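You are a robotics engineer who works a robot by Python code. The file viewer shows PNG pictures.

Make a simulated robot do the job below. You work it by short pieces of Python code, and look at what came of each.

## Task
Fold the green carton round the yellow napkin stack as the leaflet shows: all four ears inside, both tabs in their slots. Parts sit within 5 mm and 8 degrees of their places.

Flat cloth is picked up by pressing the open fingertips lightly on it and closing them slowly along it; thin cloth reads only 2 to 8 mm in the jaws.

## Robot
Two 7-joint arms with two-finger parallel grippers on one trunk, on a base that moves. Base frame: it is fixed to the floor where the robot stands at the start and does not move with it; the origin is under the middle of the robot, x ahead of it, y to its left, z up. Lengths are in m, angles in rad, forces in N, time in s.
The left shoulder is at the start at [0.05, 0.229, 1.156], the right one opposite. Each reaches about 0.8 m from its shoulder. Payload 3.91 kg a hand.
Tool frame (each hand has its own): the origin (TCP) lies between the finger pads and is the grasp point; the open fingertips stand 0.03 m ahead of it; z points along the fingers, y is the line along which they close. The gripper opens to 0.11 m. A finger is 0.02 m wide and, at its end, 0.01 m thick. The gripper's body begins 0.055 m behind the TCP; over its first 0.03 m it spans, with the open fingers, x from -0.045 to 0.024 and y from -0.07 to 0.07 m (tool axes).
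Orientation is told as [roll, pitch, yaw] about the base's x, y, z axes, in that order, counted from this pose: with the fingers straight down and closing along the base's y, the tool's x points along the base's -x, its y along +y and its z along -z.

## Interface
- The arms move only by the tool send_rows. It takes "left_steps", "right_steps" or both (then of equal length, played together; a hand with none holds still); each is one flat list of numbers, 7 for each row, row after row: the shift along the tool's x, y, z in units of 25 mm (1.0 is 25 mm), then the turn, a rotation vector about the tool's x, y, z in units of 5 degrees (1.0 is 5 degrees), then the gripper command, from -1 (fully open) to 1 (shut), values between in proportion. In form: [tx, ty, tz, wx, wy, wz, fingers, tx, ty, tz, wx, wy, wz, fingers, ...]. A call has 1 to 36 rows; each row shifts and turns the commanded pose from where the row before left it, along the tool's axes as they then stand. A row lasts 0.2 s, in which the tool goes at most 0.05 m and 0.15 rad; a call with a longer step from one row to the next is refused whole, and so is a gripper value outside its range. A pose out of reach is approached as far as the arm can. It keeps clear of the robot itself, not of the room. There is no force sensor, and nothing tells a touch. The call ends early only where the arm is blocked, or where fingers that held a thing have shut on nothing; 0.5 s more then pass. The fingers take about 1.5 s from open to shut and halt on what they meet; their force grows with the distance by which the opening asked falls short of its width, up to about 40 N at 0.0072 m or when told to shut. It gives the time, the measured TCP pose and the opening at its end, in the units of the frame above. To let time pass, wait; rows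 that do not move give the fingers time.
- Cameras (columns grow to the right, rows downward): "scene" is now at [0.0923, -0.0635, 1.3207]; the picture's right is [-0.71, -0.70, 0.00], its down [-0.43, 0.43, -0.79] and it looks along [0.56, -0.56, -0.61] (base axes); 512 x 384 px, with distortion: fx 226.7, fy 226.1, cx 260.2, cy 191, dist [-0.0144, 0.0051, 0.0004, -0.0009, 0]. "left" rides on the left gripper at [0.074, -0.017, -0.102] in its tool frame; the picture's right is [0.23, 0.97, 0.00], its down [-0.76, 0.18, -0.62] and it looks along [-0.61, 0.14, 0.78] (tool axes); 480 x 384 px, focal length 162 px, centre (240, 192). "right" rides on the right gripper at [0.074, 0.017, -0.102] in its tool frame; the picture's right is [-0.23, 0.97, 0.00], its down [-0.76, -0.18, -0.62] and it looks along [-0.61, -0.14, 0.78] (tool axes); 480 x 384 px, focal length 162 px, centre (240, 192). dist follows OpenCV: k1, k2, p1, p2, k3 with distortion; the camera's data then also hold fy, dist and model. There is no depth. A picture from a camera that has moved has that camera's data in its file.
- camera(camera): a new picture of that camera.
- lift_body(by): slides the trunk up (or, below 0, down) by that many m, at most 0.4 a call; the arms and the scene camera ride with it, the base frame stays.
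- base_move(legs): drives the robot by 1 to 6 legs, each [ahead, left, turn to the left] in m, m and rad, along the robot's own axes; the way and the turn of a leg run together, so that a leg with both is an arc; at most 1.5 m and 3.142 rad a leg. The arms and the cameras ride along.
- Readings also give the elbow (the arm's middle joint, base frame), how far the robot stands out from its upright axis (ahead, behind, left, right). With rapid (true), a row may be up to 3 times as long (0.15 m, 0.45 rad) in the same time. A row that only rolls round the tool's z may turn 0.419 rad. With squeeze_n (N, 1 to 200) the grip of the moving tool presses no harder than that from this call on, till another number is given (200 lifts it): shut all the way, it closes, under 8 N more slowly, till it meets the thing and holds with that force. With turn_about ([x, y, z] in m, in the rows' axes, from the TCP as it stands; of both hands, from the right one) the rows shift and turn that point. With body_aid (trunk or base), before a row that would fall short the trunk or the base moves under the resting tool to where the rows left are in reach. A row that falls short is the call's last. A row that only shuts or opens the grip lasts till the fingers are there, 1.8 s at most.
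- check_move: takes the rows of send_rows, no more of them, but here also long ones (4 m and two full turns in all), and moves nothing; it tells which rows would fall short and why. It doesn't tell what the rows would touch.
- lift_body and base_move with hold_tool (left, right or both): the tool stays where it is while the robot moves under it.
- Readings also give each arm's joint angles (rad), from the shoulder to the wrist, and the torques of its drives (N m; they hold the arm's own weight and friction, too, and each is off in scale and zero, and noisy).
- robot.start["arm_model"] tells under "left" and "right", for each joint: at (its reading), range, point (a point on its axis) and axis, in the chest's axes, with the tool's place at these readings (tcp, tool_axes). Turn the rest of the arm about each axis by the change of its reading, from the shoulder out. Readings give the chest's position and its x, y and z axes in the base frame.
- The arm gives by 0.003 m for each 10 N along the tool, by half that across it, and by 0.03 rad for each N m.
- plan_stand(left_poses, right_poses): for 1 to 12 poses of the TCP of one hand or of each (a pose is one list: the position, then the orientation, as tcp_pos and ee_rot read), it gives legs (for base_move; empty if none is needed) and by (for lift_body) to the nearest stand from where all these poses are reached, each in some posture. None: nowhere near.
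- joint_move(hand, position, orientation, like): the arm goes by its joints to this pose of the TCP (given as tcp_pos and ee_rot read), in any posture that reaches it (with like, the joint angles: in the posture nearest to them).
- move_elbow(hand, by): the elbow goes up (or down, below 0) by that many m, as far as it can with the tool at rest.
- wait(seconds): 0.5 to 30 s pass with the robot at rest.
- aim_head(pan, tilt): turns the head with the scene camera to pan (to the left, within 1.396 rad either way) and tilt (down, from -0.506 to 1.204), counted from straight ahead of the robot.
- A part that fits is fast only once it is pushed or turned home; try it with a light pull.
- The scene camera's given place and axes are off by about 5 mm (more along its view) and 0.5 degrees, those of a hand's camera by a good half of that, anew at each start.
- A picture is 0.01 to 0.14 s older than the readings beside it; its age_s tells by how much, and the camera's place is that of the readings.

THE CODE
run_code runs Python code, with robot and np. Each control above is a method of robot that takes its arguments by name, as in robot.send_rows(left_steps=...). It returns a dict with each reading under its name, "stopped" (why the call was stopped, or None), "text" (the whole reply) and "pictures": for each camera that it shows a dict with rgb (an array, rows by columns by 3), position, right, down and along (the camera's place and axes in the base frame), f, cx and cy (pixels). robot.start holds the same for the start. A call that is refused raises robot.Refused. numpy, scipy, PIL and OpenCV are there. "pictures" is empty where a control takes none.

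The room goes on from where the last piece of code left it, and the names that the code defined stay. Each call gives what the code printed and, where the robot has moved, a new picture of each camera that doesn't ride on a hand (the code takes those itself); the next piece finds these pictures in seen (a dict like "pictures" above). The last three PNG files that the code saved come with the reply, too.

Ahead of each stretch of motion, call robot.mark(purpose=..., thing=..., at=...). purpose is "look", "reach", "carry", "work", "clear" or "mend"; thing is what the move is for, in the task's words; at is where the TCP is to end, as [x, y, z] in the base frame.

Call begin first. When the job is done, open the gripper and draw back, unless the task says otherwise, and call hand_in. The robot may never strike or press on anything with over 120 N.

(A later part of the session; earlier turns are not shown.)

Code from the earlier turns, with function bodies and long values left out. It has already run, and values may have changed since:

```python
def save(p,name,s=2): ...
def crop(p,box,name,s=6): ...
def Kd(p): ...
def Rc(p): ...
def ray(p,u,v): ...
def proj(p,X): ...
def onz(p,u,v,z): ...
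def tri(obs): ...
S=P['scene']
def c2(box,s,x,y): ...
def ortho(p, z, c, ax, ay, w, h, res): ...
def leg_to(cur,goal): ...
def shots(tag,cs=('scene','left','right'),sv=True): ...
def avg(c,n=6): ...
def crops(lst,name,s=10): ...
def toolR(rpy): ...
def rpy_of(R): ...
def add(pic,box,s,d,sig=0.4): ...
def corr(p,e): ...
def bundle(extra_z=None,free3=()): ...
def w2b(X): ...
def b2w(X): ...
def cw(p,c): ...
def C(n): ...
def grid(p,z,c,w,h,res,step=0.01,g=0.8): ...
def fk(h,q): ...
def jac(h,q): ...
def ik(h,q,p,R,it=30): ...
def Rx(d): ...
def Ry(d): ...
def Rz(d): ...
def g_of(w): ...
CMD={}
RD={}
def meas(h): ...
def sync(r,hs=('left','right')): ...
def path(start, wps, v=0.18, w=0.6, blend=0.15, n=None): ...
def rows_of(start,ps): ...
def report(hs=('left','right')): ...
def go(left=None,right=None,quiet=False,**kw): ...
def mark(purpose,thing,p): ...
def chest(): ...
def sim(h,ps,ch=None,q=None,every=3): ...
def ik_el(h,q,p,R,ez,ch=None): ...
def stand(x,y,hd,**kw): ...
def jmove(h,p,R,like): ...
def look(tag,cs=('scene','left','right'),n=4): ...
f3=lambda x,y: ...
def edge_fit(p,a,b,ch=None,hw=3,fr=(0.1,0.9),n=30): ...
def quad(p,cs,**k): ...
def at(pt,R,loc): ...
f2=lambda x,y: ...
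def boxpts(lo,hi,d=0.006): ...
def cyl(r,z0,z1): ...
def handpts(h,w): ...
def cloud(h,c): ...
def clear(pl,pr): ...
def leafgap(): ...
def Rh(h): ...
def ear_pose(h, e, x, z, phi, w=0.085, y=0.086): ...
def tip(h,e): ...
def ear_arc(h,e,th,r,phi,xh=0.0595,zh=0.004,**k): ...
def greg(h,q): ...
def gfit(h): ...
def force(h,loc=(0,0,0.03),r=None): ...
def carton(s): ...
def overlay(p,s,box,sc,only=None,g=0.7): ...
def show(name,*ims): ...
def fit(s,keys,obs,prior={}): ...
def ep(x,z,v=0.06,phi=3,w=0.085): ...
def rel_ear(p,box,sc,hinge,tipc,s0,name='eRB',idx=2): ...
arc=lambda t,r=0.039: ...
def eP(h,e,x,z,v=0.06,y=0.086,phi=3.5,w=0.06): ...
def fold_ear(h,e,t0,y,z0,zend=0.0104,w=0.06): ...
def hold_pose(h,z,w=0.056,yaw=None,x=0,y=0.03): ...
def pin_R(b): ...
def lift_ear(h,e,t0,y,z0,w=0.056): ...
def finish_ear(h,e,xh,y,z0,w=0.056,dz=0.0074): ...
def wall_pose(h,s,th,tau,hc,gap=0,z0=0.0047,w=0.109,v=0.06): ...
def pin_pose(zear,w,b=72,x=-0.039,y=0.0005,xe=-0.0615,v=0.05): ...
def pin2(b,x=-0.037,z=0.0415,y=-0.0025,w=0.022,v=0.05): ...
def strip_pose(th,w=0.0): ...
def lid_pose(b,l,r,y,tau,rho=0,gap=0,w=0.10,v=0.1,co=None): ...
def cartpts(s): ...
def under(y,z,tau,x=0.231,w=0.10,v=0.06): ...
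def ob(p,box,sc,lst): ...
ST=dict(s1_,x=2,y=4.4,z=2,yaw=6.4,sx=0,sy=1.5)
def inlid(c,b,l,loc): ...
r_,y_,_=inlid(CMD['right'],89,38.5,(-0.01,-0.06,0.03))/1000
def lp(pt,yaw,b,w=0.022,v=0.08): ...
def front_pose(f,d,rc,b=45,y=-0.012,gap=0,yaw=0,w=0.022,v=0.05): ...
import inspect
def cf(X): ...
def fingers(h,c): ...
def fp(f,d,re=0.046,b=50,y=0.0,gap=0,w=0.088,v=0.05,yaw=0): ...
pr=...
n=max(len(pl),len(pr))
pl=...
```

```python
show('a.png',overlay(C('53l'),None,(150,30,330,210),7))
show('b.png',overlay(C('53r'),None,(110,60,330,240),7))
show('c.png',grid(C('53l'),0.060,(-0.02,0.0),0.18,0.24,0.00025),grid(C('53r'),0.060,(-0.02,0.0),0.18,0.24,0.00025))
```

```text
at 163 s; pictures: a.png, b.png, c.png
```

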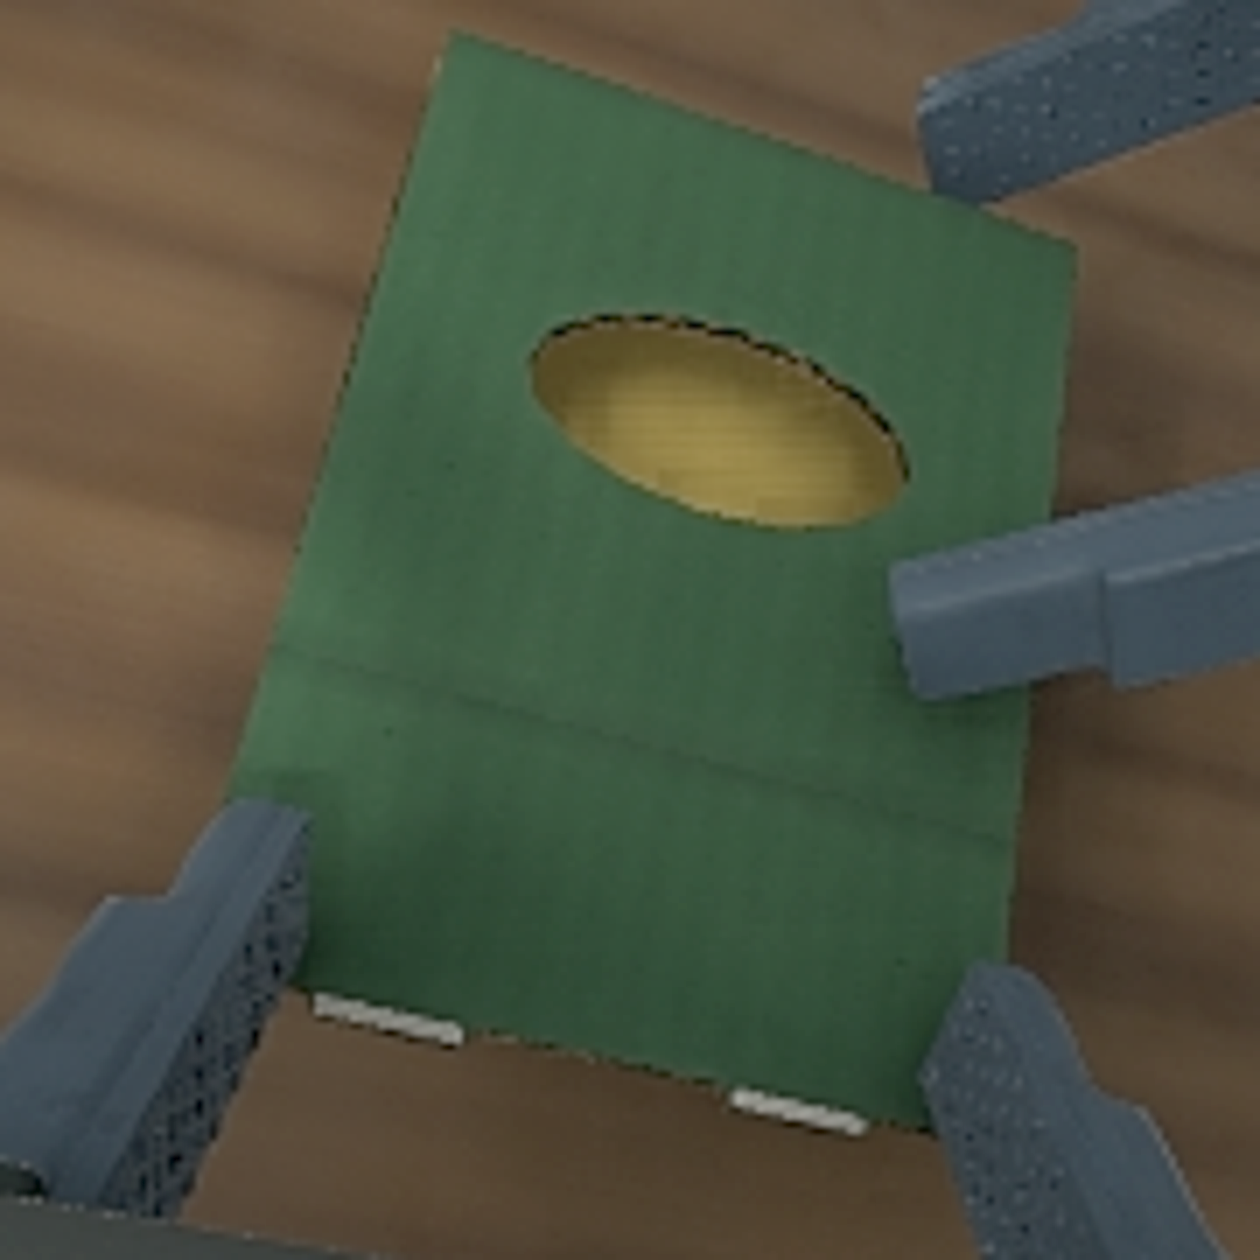

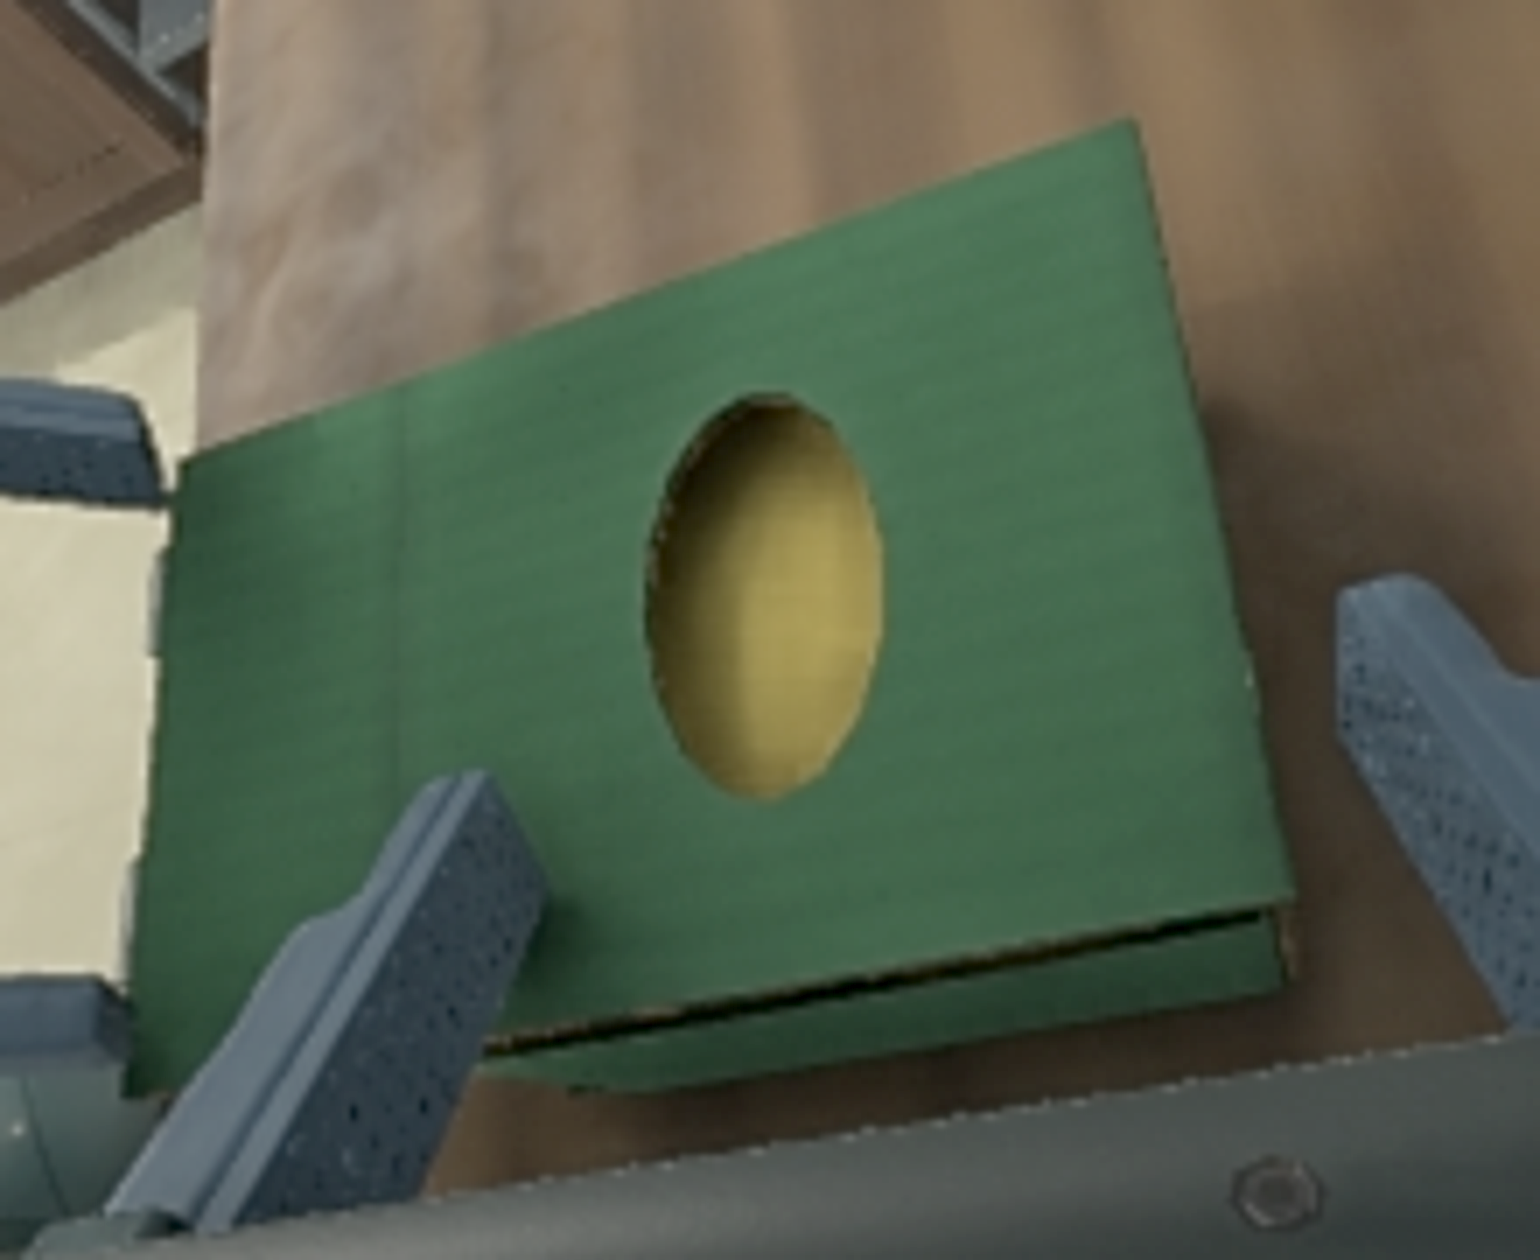

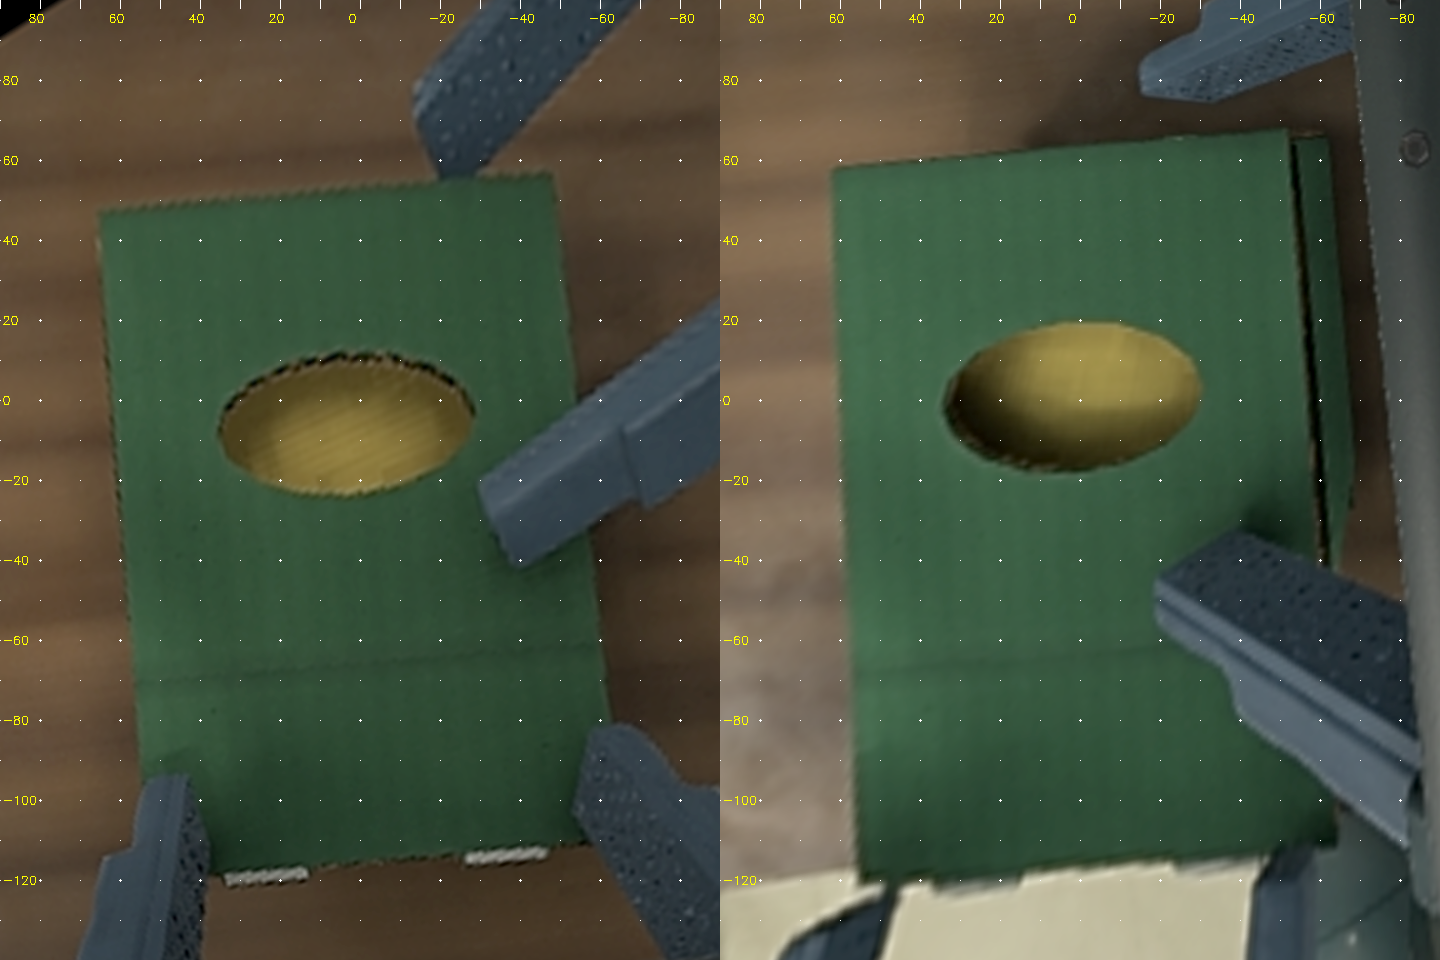

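```python
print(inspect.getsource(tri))
bl=(150,30,330,210);br=(110,60,330,240);L_=C('53l');R_=C('53r')
pairs={'backL':((452,30),(1134,116)),'backR':((1078,246),(1293,897)),'creaseL':((273,648),(403,381)),'tabLout':((316,1005),(160,550)),'tabLin':((463,1035),(152,657)),'tabRin':((733,1097),(133,862))}
for k,(a,b) in pairs.items():
    try: print(k,tri([(L_,c2(bl,7,*a)),(R_,c2(br,7,*b))]))
    except Exception as e: print(e);print(k,tri(L_,c2(bl,7,*a),R_,c2(br,7,*b)))
S=dict(ST);S['z']=3.5
obsR=ob(R_,br,7,[('lid',3,(1134,116)),('lid',0,(1293,897)),('lid',2,(403,381)),('front',2,(178,462)),('front',1,(122,1098))])
obsL=ob(L_,bl,7,[('lid',3,(452,30)),('lid',0,(1078,246)),('lid',2,(273,648)),('lid',1,(1015,846)),('tab1',3,(316,993)),('tab1',0,(463,1026)),('tab-1',0,(735,1087)),('tab-1',3,(868,1115))])
for o in(obsR,obsL,obsL+obsR): fit(S,['x','y','z','yaw','l'],o)
```

```text
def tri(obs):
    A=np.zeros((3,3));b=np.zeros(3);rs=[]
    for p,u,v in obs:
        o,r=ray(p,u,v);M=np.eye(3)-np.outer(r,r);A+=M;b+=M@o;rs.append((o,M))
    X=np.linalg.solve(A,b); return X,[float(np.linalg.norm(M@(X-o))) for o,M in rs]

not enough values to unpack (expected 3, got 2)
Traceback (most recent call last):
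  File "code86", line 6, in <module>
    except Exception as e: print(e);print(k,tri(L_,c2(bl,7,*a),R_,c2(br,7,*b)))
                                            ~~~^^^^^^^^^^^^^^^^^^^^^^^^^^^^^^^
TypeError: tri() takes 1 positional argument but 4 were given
at 163 s; pictures: none, as the robot has not moved
```

```python
for k,(a,b) in pairs.items():
    X,e=tri([(L_,*c2(bl,7,*a)),(R_,*c2(br,7,*b))]);print(k,(X*1000).round(1),np.round(e,4))
S=dict(ST);S['z']=3.5
obsR=ob(R_,br,7,[('lid',3,(1134,116)),('lid',0,(1293,897)),('lid',2,(403,381)),('front',2,(178,462)),('front',1,(122,1098))])
obsL=ob(L_,bl,7,[('lid',3,(452,30)),('lid',0,(1078,246)),('lid',2,(273,648)),('lid',1,(1015,846)),('tab1',3,(316,993)),('tab1',0,(463,1026)),('tab-1',0,(735,1087)),('tab-1',3,(868,1115))])
for o in(obsR,obsL,obsL+obsR): fit(S,['x','y','z','yaw','l'],o)
```

```text
backL [57.3 68.9 53. ] [0.0008 0.0008]
backR [ 67.5 -50.2  52.6] [0.0006 0.0006]
creaseL [-69.7  57.2  58.7] [0.0009 0.0009]
tabLout [-120.    34.1   61.5] [0.001 0.001]
tabLin [-118.1   13.3   61.3] [0.0003 0.0003]
tabRin [-114.9  -25.4   61.7] [0.0007 0.0007]
{'x': 0.8, 'y': 3.9, 'z': 2.5, 'yaw': 4.9, 'l': 87.6} res 0.6
{'x': -0.5, 'y': 3.4, 'z': 1.0, 'yaw': 4.9, 'l': 87.8} res 0.6
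{'x': -0.3, 'y': 3.9, 'z': 1.4, 'yaw': 5.0, 'l': 87.7} res 1.5
at 163 s; pictures: none, as the robot has not moved
```

```python
CO=np.array([0.0,0.0037,0.003]);RB=Rz(4.9);ST.update(x=0,y=3.7,z=1,yaw=4.9,l=87.7)
re=0.0445
pl=path(CMD['left'],[fp(0,0.004,re=re,v=0.05)]+[fp(f,-0.001,re=re,v=0.045) for f in (0,10,20,30,40,50)]+[fp(57,0.0005,re=re,v=0.035),fp(64,0.003,re=re,v=0.03),fp(71,0.005,re=re,v=0.025)])
p,R,w=CMD['right']
pr=[CMD['right']]*3+path(CMD['right'],[(p-R[:,1]*0.0035,R,0.103,0.02)],blend=0.1)
clear(pl,pr)
mark('work','front wall of the green carton',pl[-1][0])
go(left=pl,right=pr)
ST['f']=73
look('54')
show('a.png',overlay(C('54s'),None,(195,170,315,280),8),overlay(C('54s'),ST,(195,170,315,280),8))
show('b.png',overlay(C('54l'),None,(130,60,370,240),4),overlay(C('54l'),ST,(130,60,370,240),4))
show('c.png',overlay(C('54r'),ST,(90,70,390,250),6))
print(force('right'),force('left'))
```

```text
hand-hand mm [45 46 48 49 48 46 44 41 38 38] left-leaflet 0.212 lowest 0.0218 0.0417
every row is in reach
t 164.8 rows 10
left tcp [-105.5   -5.3   49.9] err mm [-2.6 -0.1  0.8] rot err deg [-0.12  0.09 -0.02] w 0.0874 elbow [-0.296  0.275  0.211]
   q [1.037, 0.534, -1.929, 2.339, -0.072, -1.494, -1.518] tau [8.19, -1.2, 4.84, 3.57, -0.78, -0.09, -0.07]
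right tcp [ 25.1 -50.3  78.5] err mm [0.1 0.7 0.6] rot err deg [ 0.11 -0.19 -0.05] w 0.1028 elbow [ 0.028 -0.49   0.26 ]
   q [1.072, 0.916, -1.531, 1.941, -1.503, 0.466, -0.405] tau [10.47, 1.16, 5.04, 4.59, 0.3, -0.34, 0.08]
[ 2.5  0.  -0.5] [-4.5 -0.4  3.3]
at 165 s; pictures: scene, a.png, b.png, c.png
```

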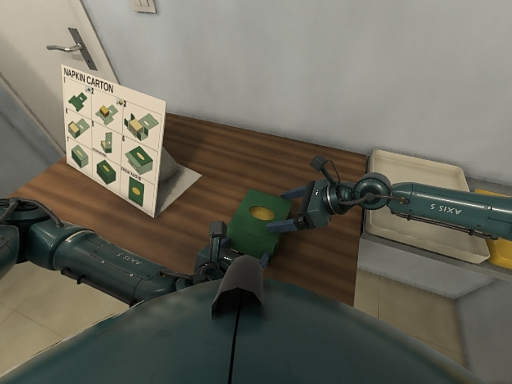

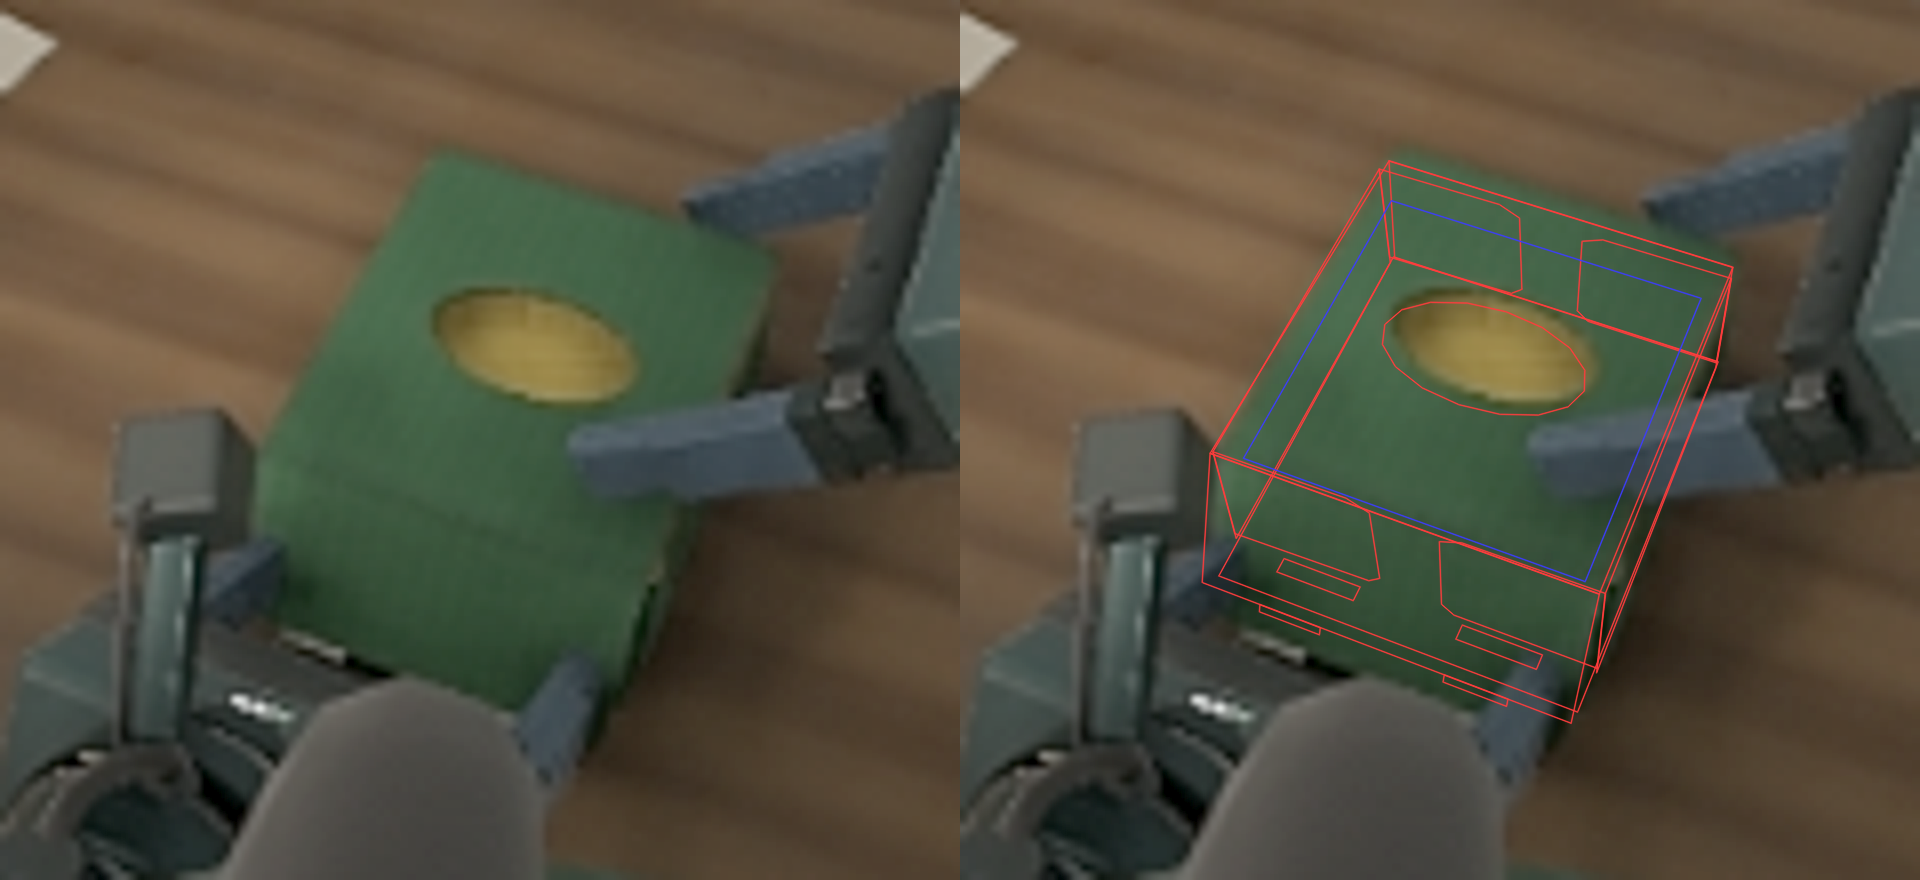

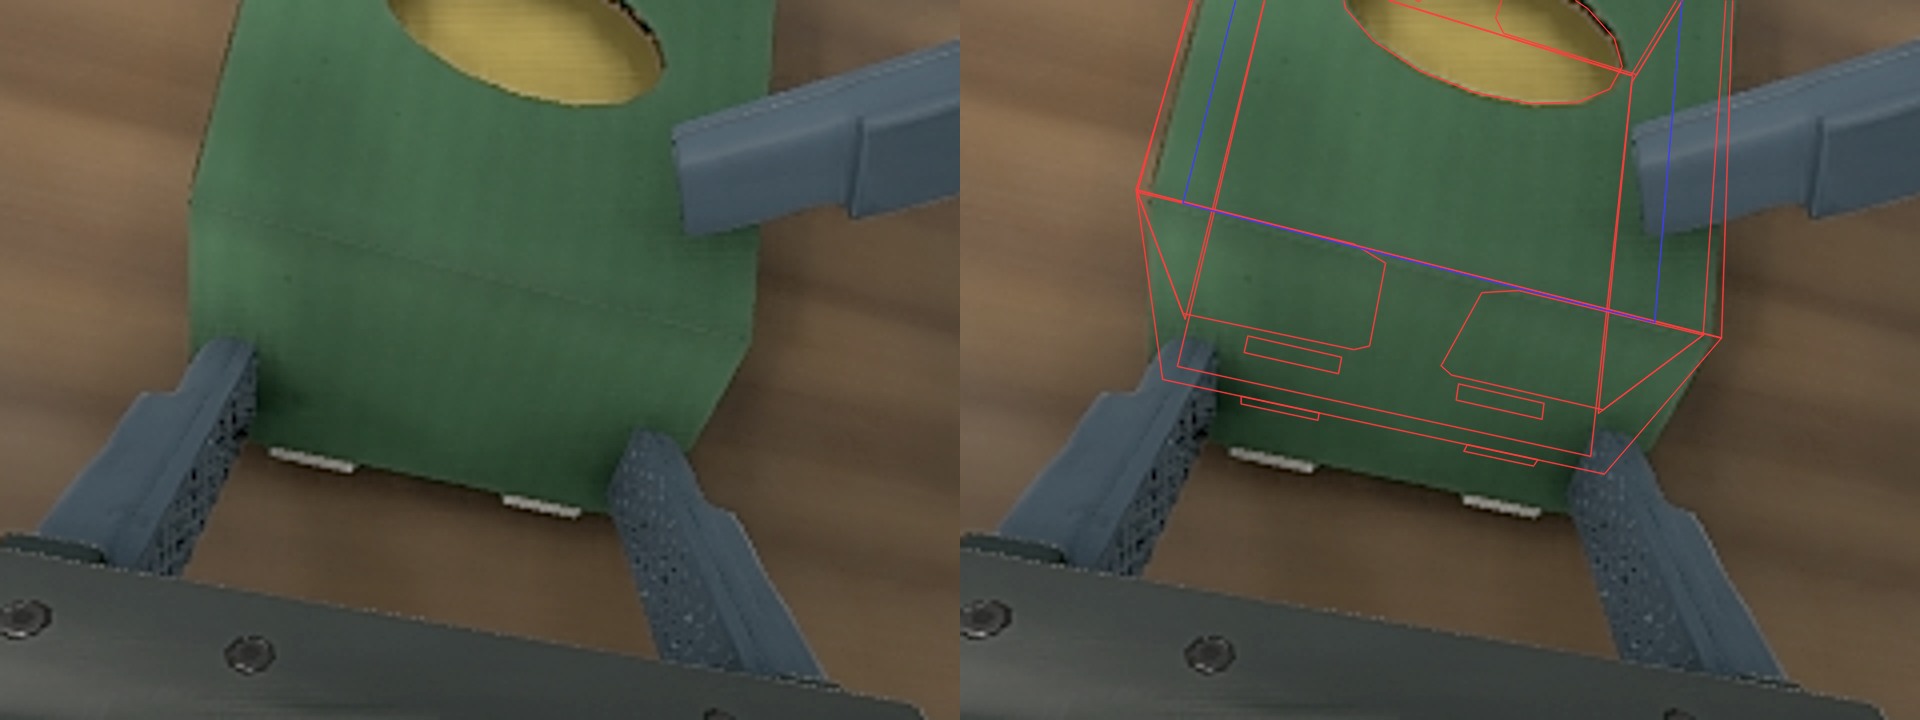

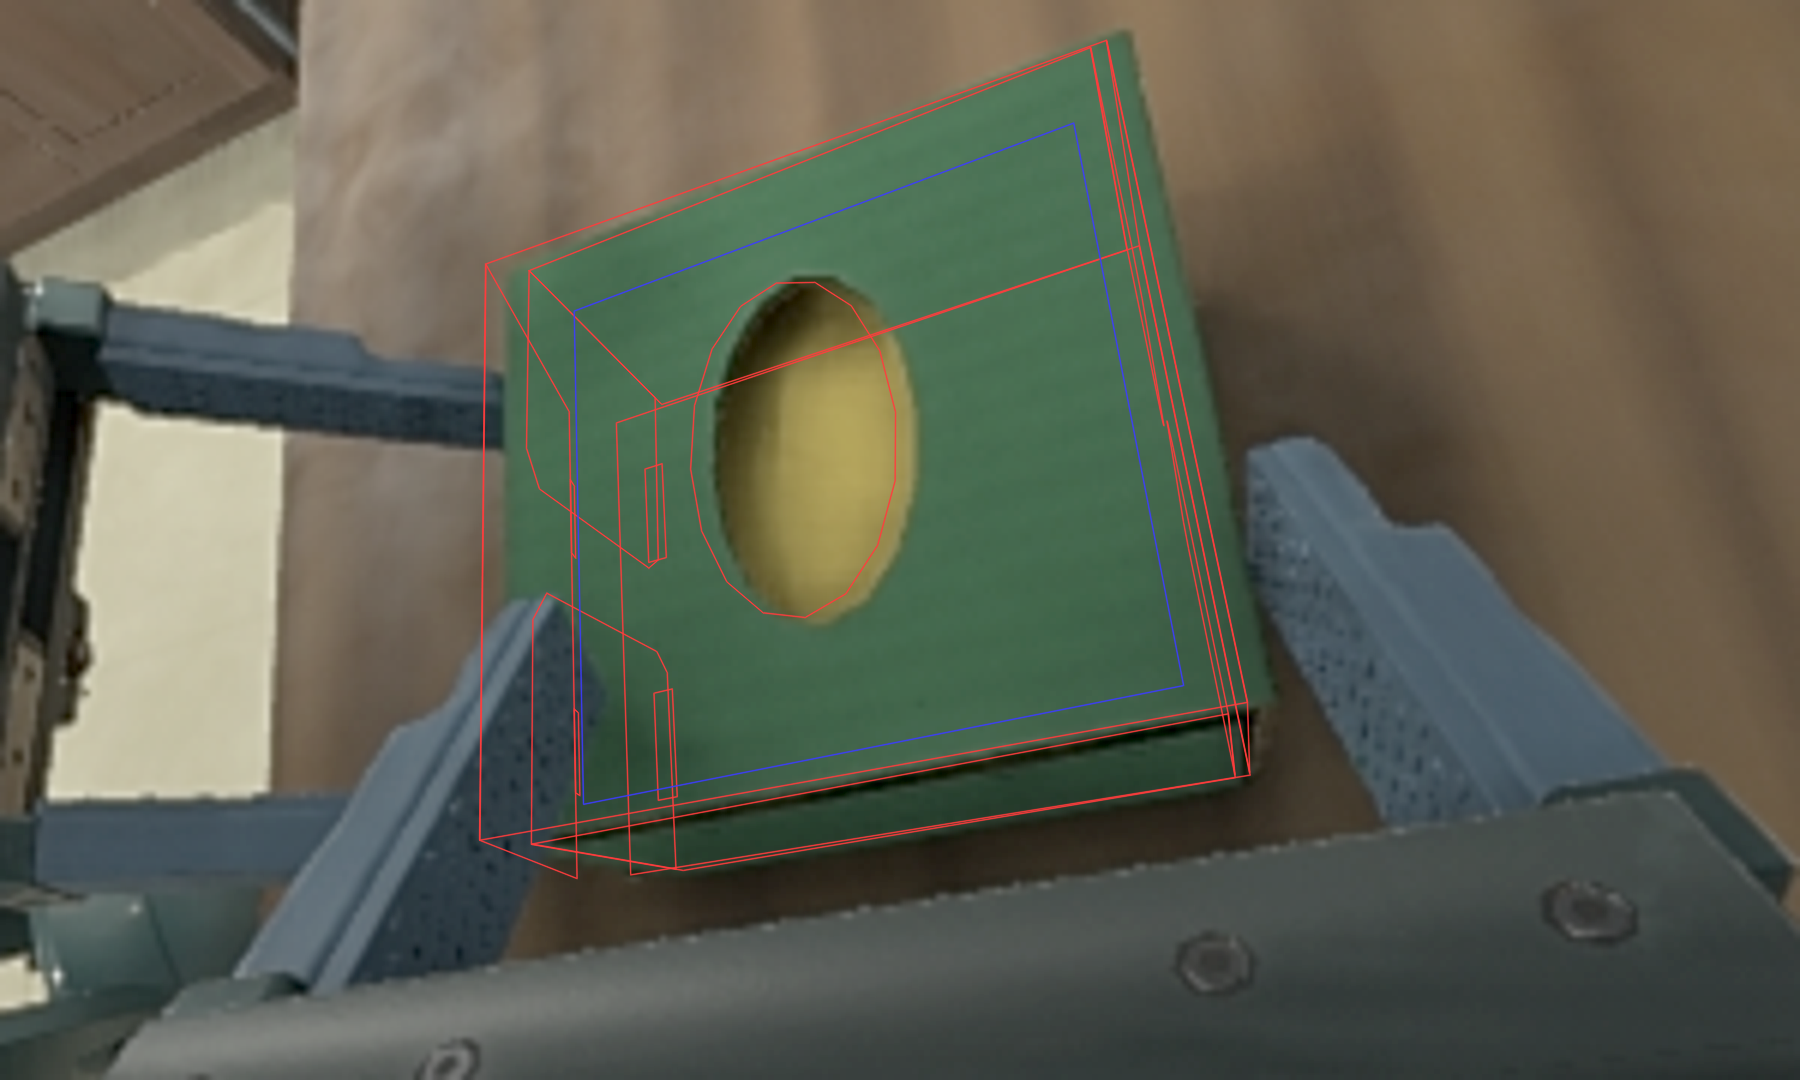

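```python
bl=(150,0,350,200);br=(150,60,330,240);L_=C('54l');R_=C('54r')
show('a.png',overlay(L_,None,bl,7))
show('b.png',overlay(R_,None,br,8,g=0.6))
show('c.png',np.vstack([overlay(C('53r'),None,(150,170,320,230),11,g=0.5),overlay(R_,None,(150,170,320,230),11,g=0.5)]))
```

```text
at 165 s; pictures: a.png, b.png, c.png
```

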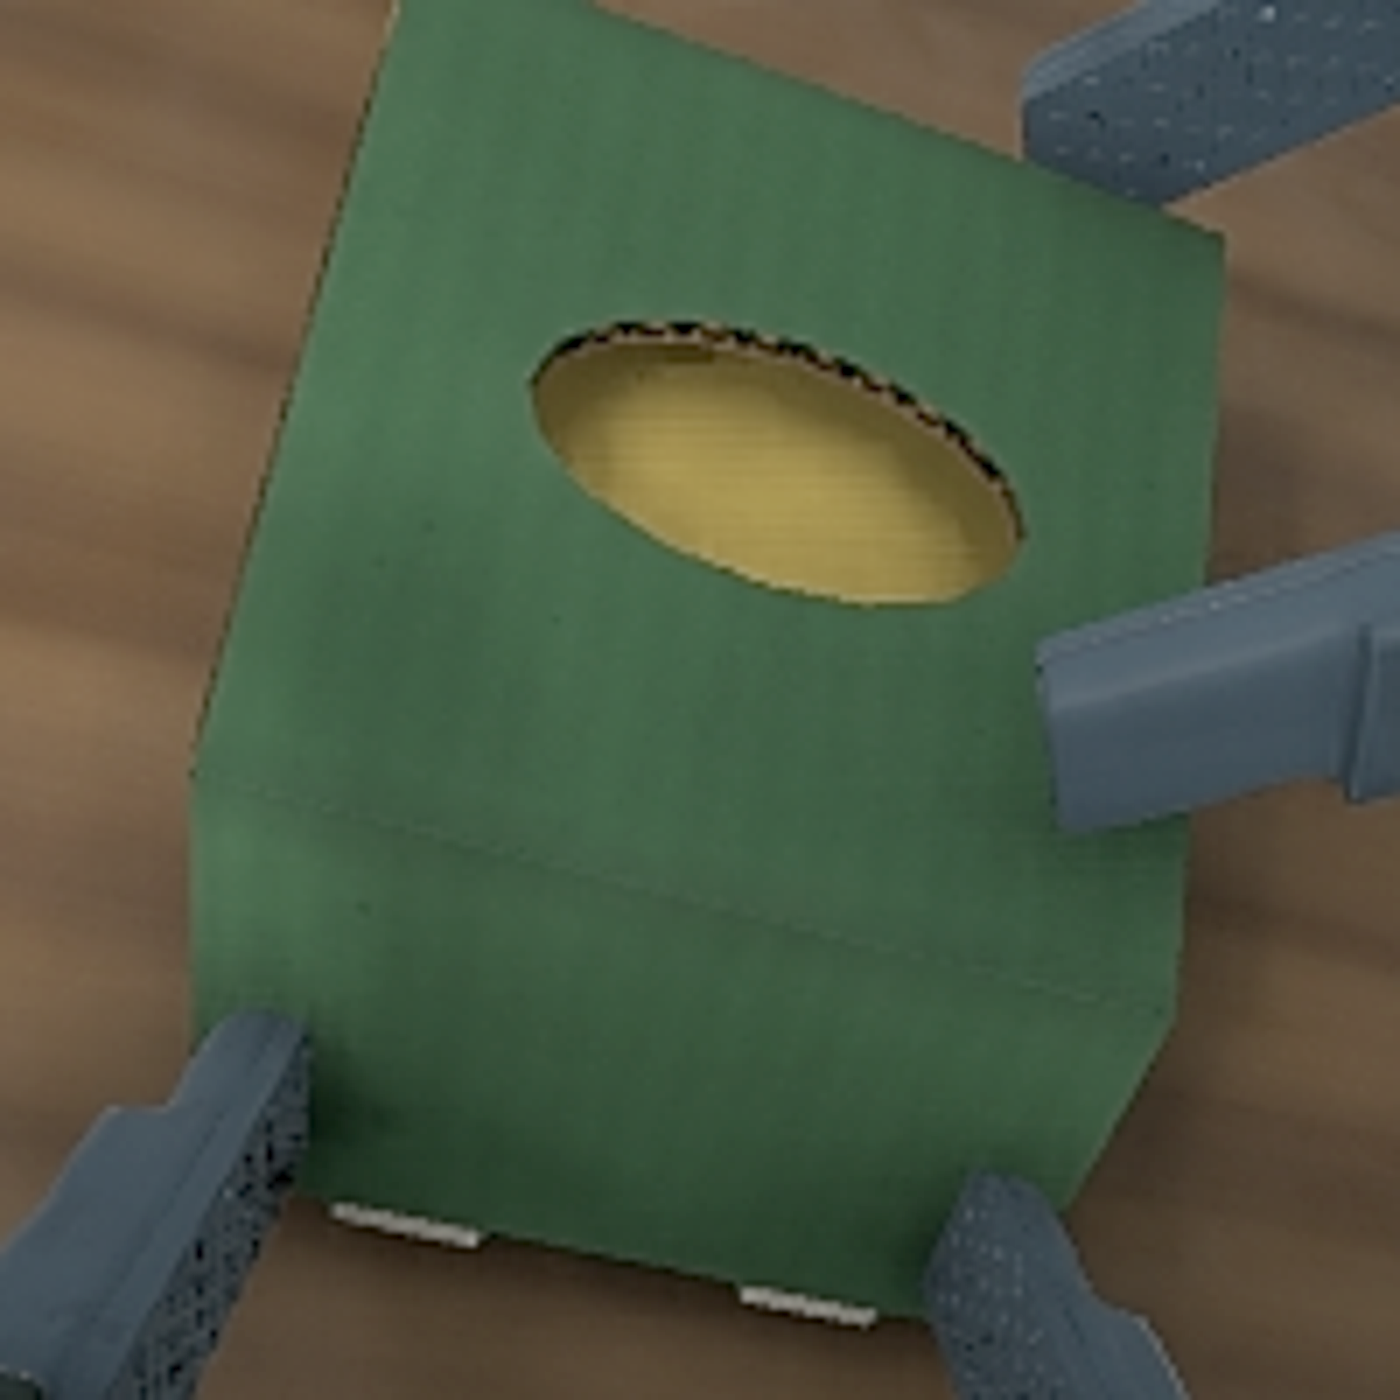

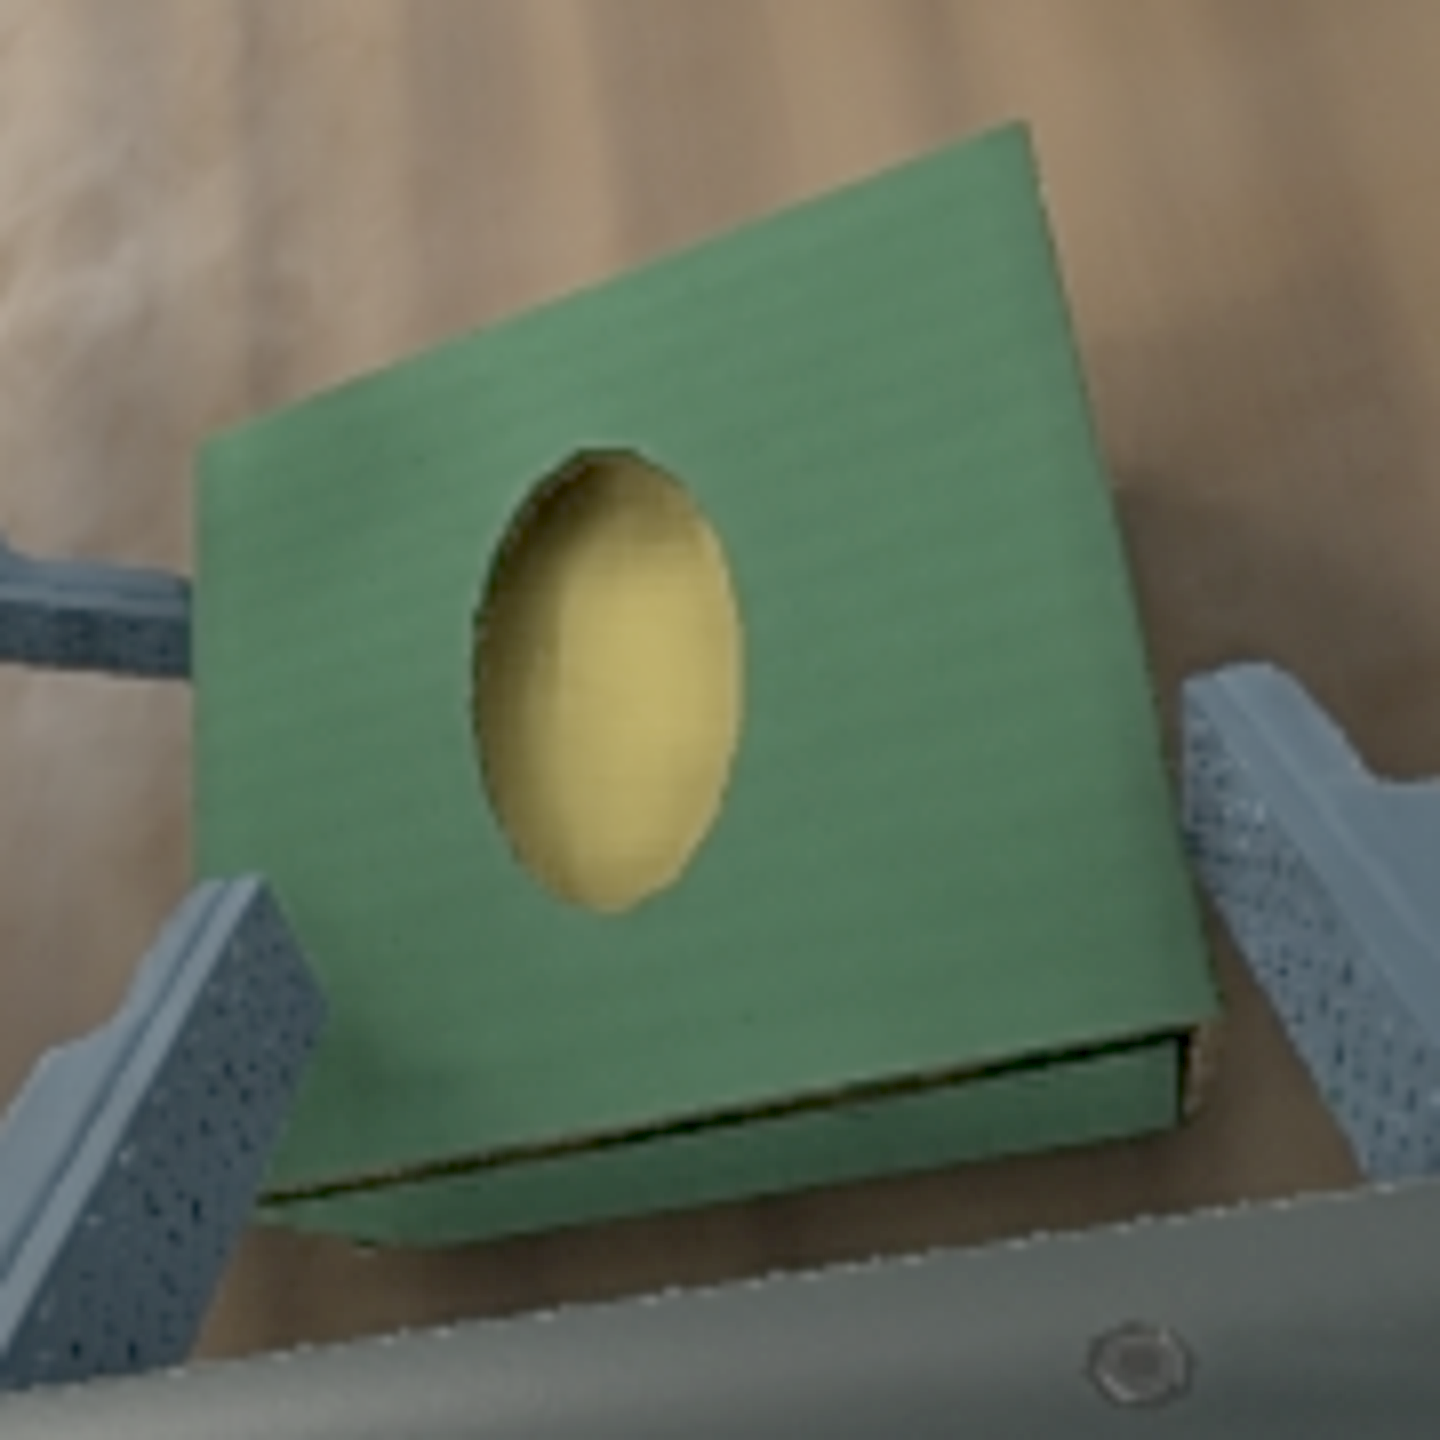

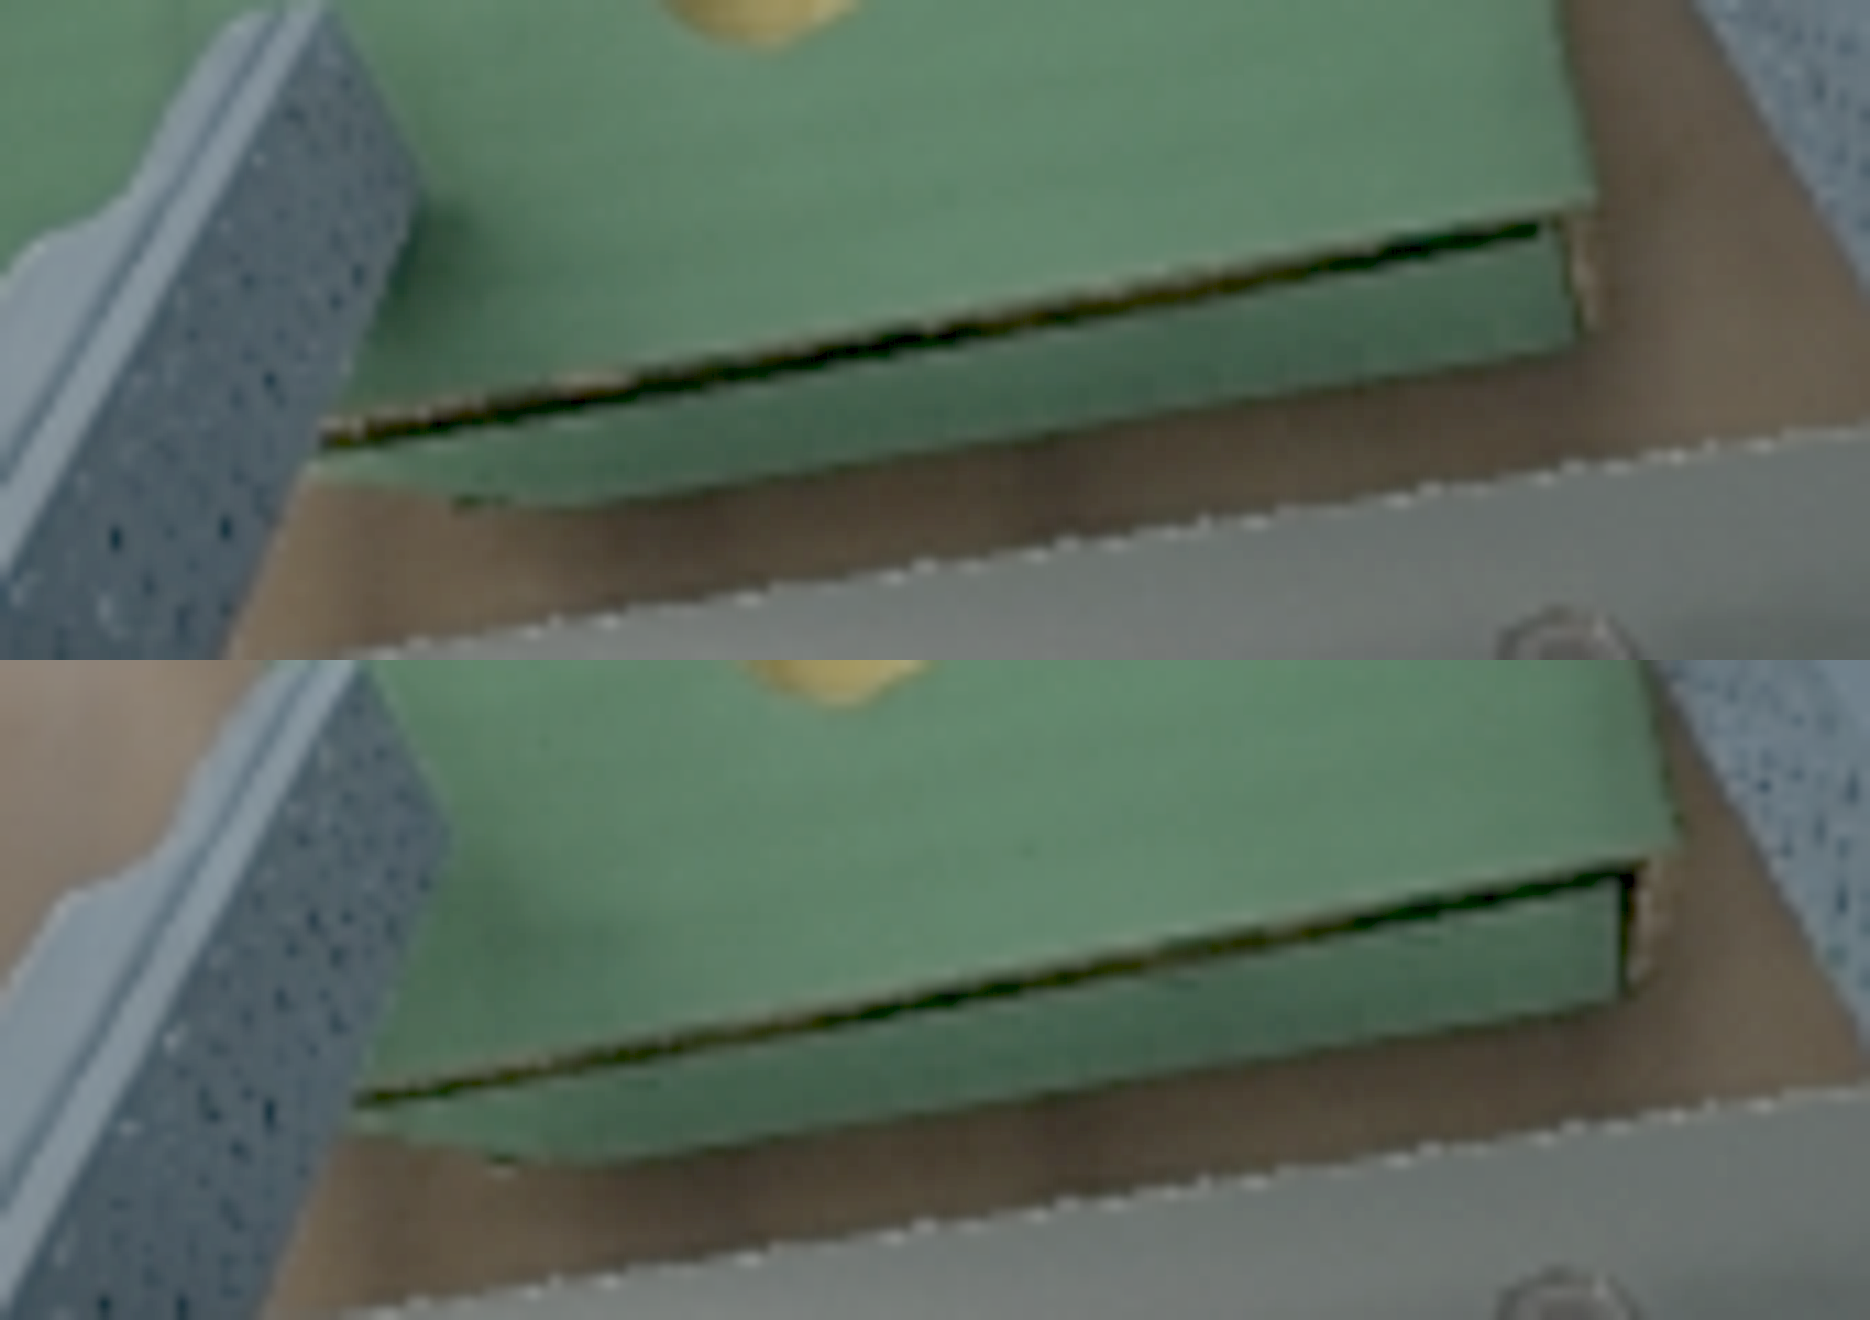

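```python
S=dict(ST);S.update(f=57,l=91,x=3)
obsR=ob(R_,br,8,[('lid',3,(1026,117)),('lid',0,(1218,1017)),('lid',2,(205,442)),('wR',1,(1180,1130)),('base',0,(357,1243))])
obsL=ob(L_,bl,7,[('lid',0,(1225,236)),('lid',2,(193,777)),('lid',1,(1172,1017)),('tab1',3,(336,1202)),('tab1',0,(482,1231)),('tab-1',0,(744,1285)),('tab-1',3,(877,1310))])
S1=fit(S,['x','y','z','yaw','b','l'],obsR)
S2=fit(S,['x','y','z','yaw','l','f'],obsL)
S3=fit(S,['x','y','z','yaw','b','l','f'],obsL+obsR)
o53=ob(C('53r'),(110,60,330,240),7,[('lid',3,(1134,116)),('lid',0,(1293,897)),('lid',2,(403,381)),('wR',1,(1282,990)),('base',0,(568,1088))])
fit(S,['x','y','z','yaw','b','l'],o53)
print('left');fingers('left',(*meas('left'),RD['left_width']));print('right');fingers('right',(*meas('right'),RD['right_width']))
show('b.png',overlay(L_,S2,(130,60,370,240),8))
```

```text
{'x': 1.9, 'y': 2.7, 'z': 3.3, 'yaw': 4.4, 'b': 88.1, 'l': 92.3} res 0.8
{'x': 2.1, 'y': 3.0, 'z': 1.4, 'yaw': 5.1, 'l': 90.5, 'f': 48.6} res 0.7
{'x': 1.1, 'y': 2.8, 'z': 1.7, 'yaw': 4.8, 'b': 88.1, 'l': 92.6, 'f': 46.9} res 1.7
{'x': 0.2, 'y': 3.5, 'z': 3.3, 'yaw': 4.7, 'b': 89.3, 'l': 88.5} res 1.1
left
 finger -1 [[-89.3, 43.7, 19.8], [-89.3, 53.7, 19.8], [-76.4, 43.7, 35.1], [-76.4, 53.7, 35.1]]
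 finger 1 [[-89.4, -43.7, 20.0], [-89.4, -53.7, 20.0], [-76.5, -43.7, 35.3], [-76.5, -53.7, 35.3]]
right
 finger -1 [[-34.8, -38.9, 58.0], [-44.7, -39.2, 59.5], [-32.6, -27.1, 74.0], [-42.5, -27.4, 75.5]]
 finger 1 [[66.8, -36.3, 42.2], [76.7, -36.1, 40.7], [69.0, -24.5, 58.3], [78.8, -24.3, 56.7]]
at 165 s; pictures: b.png
```

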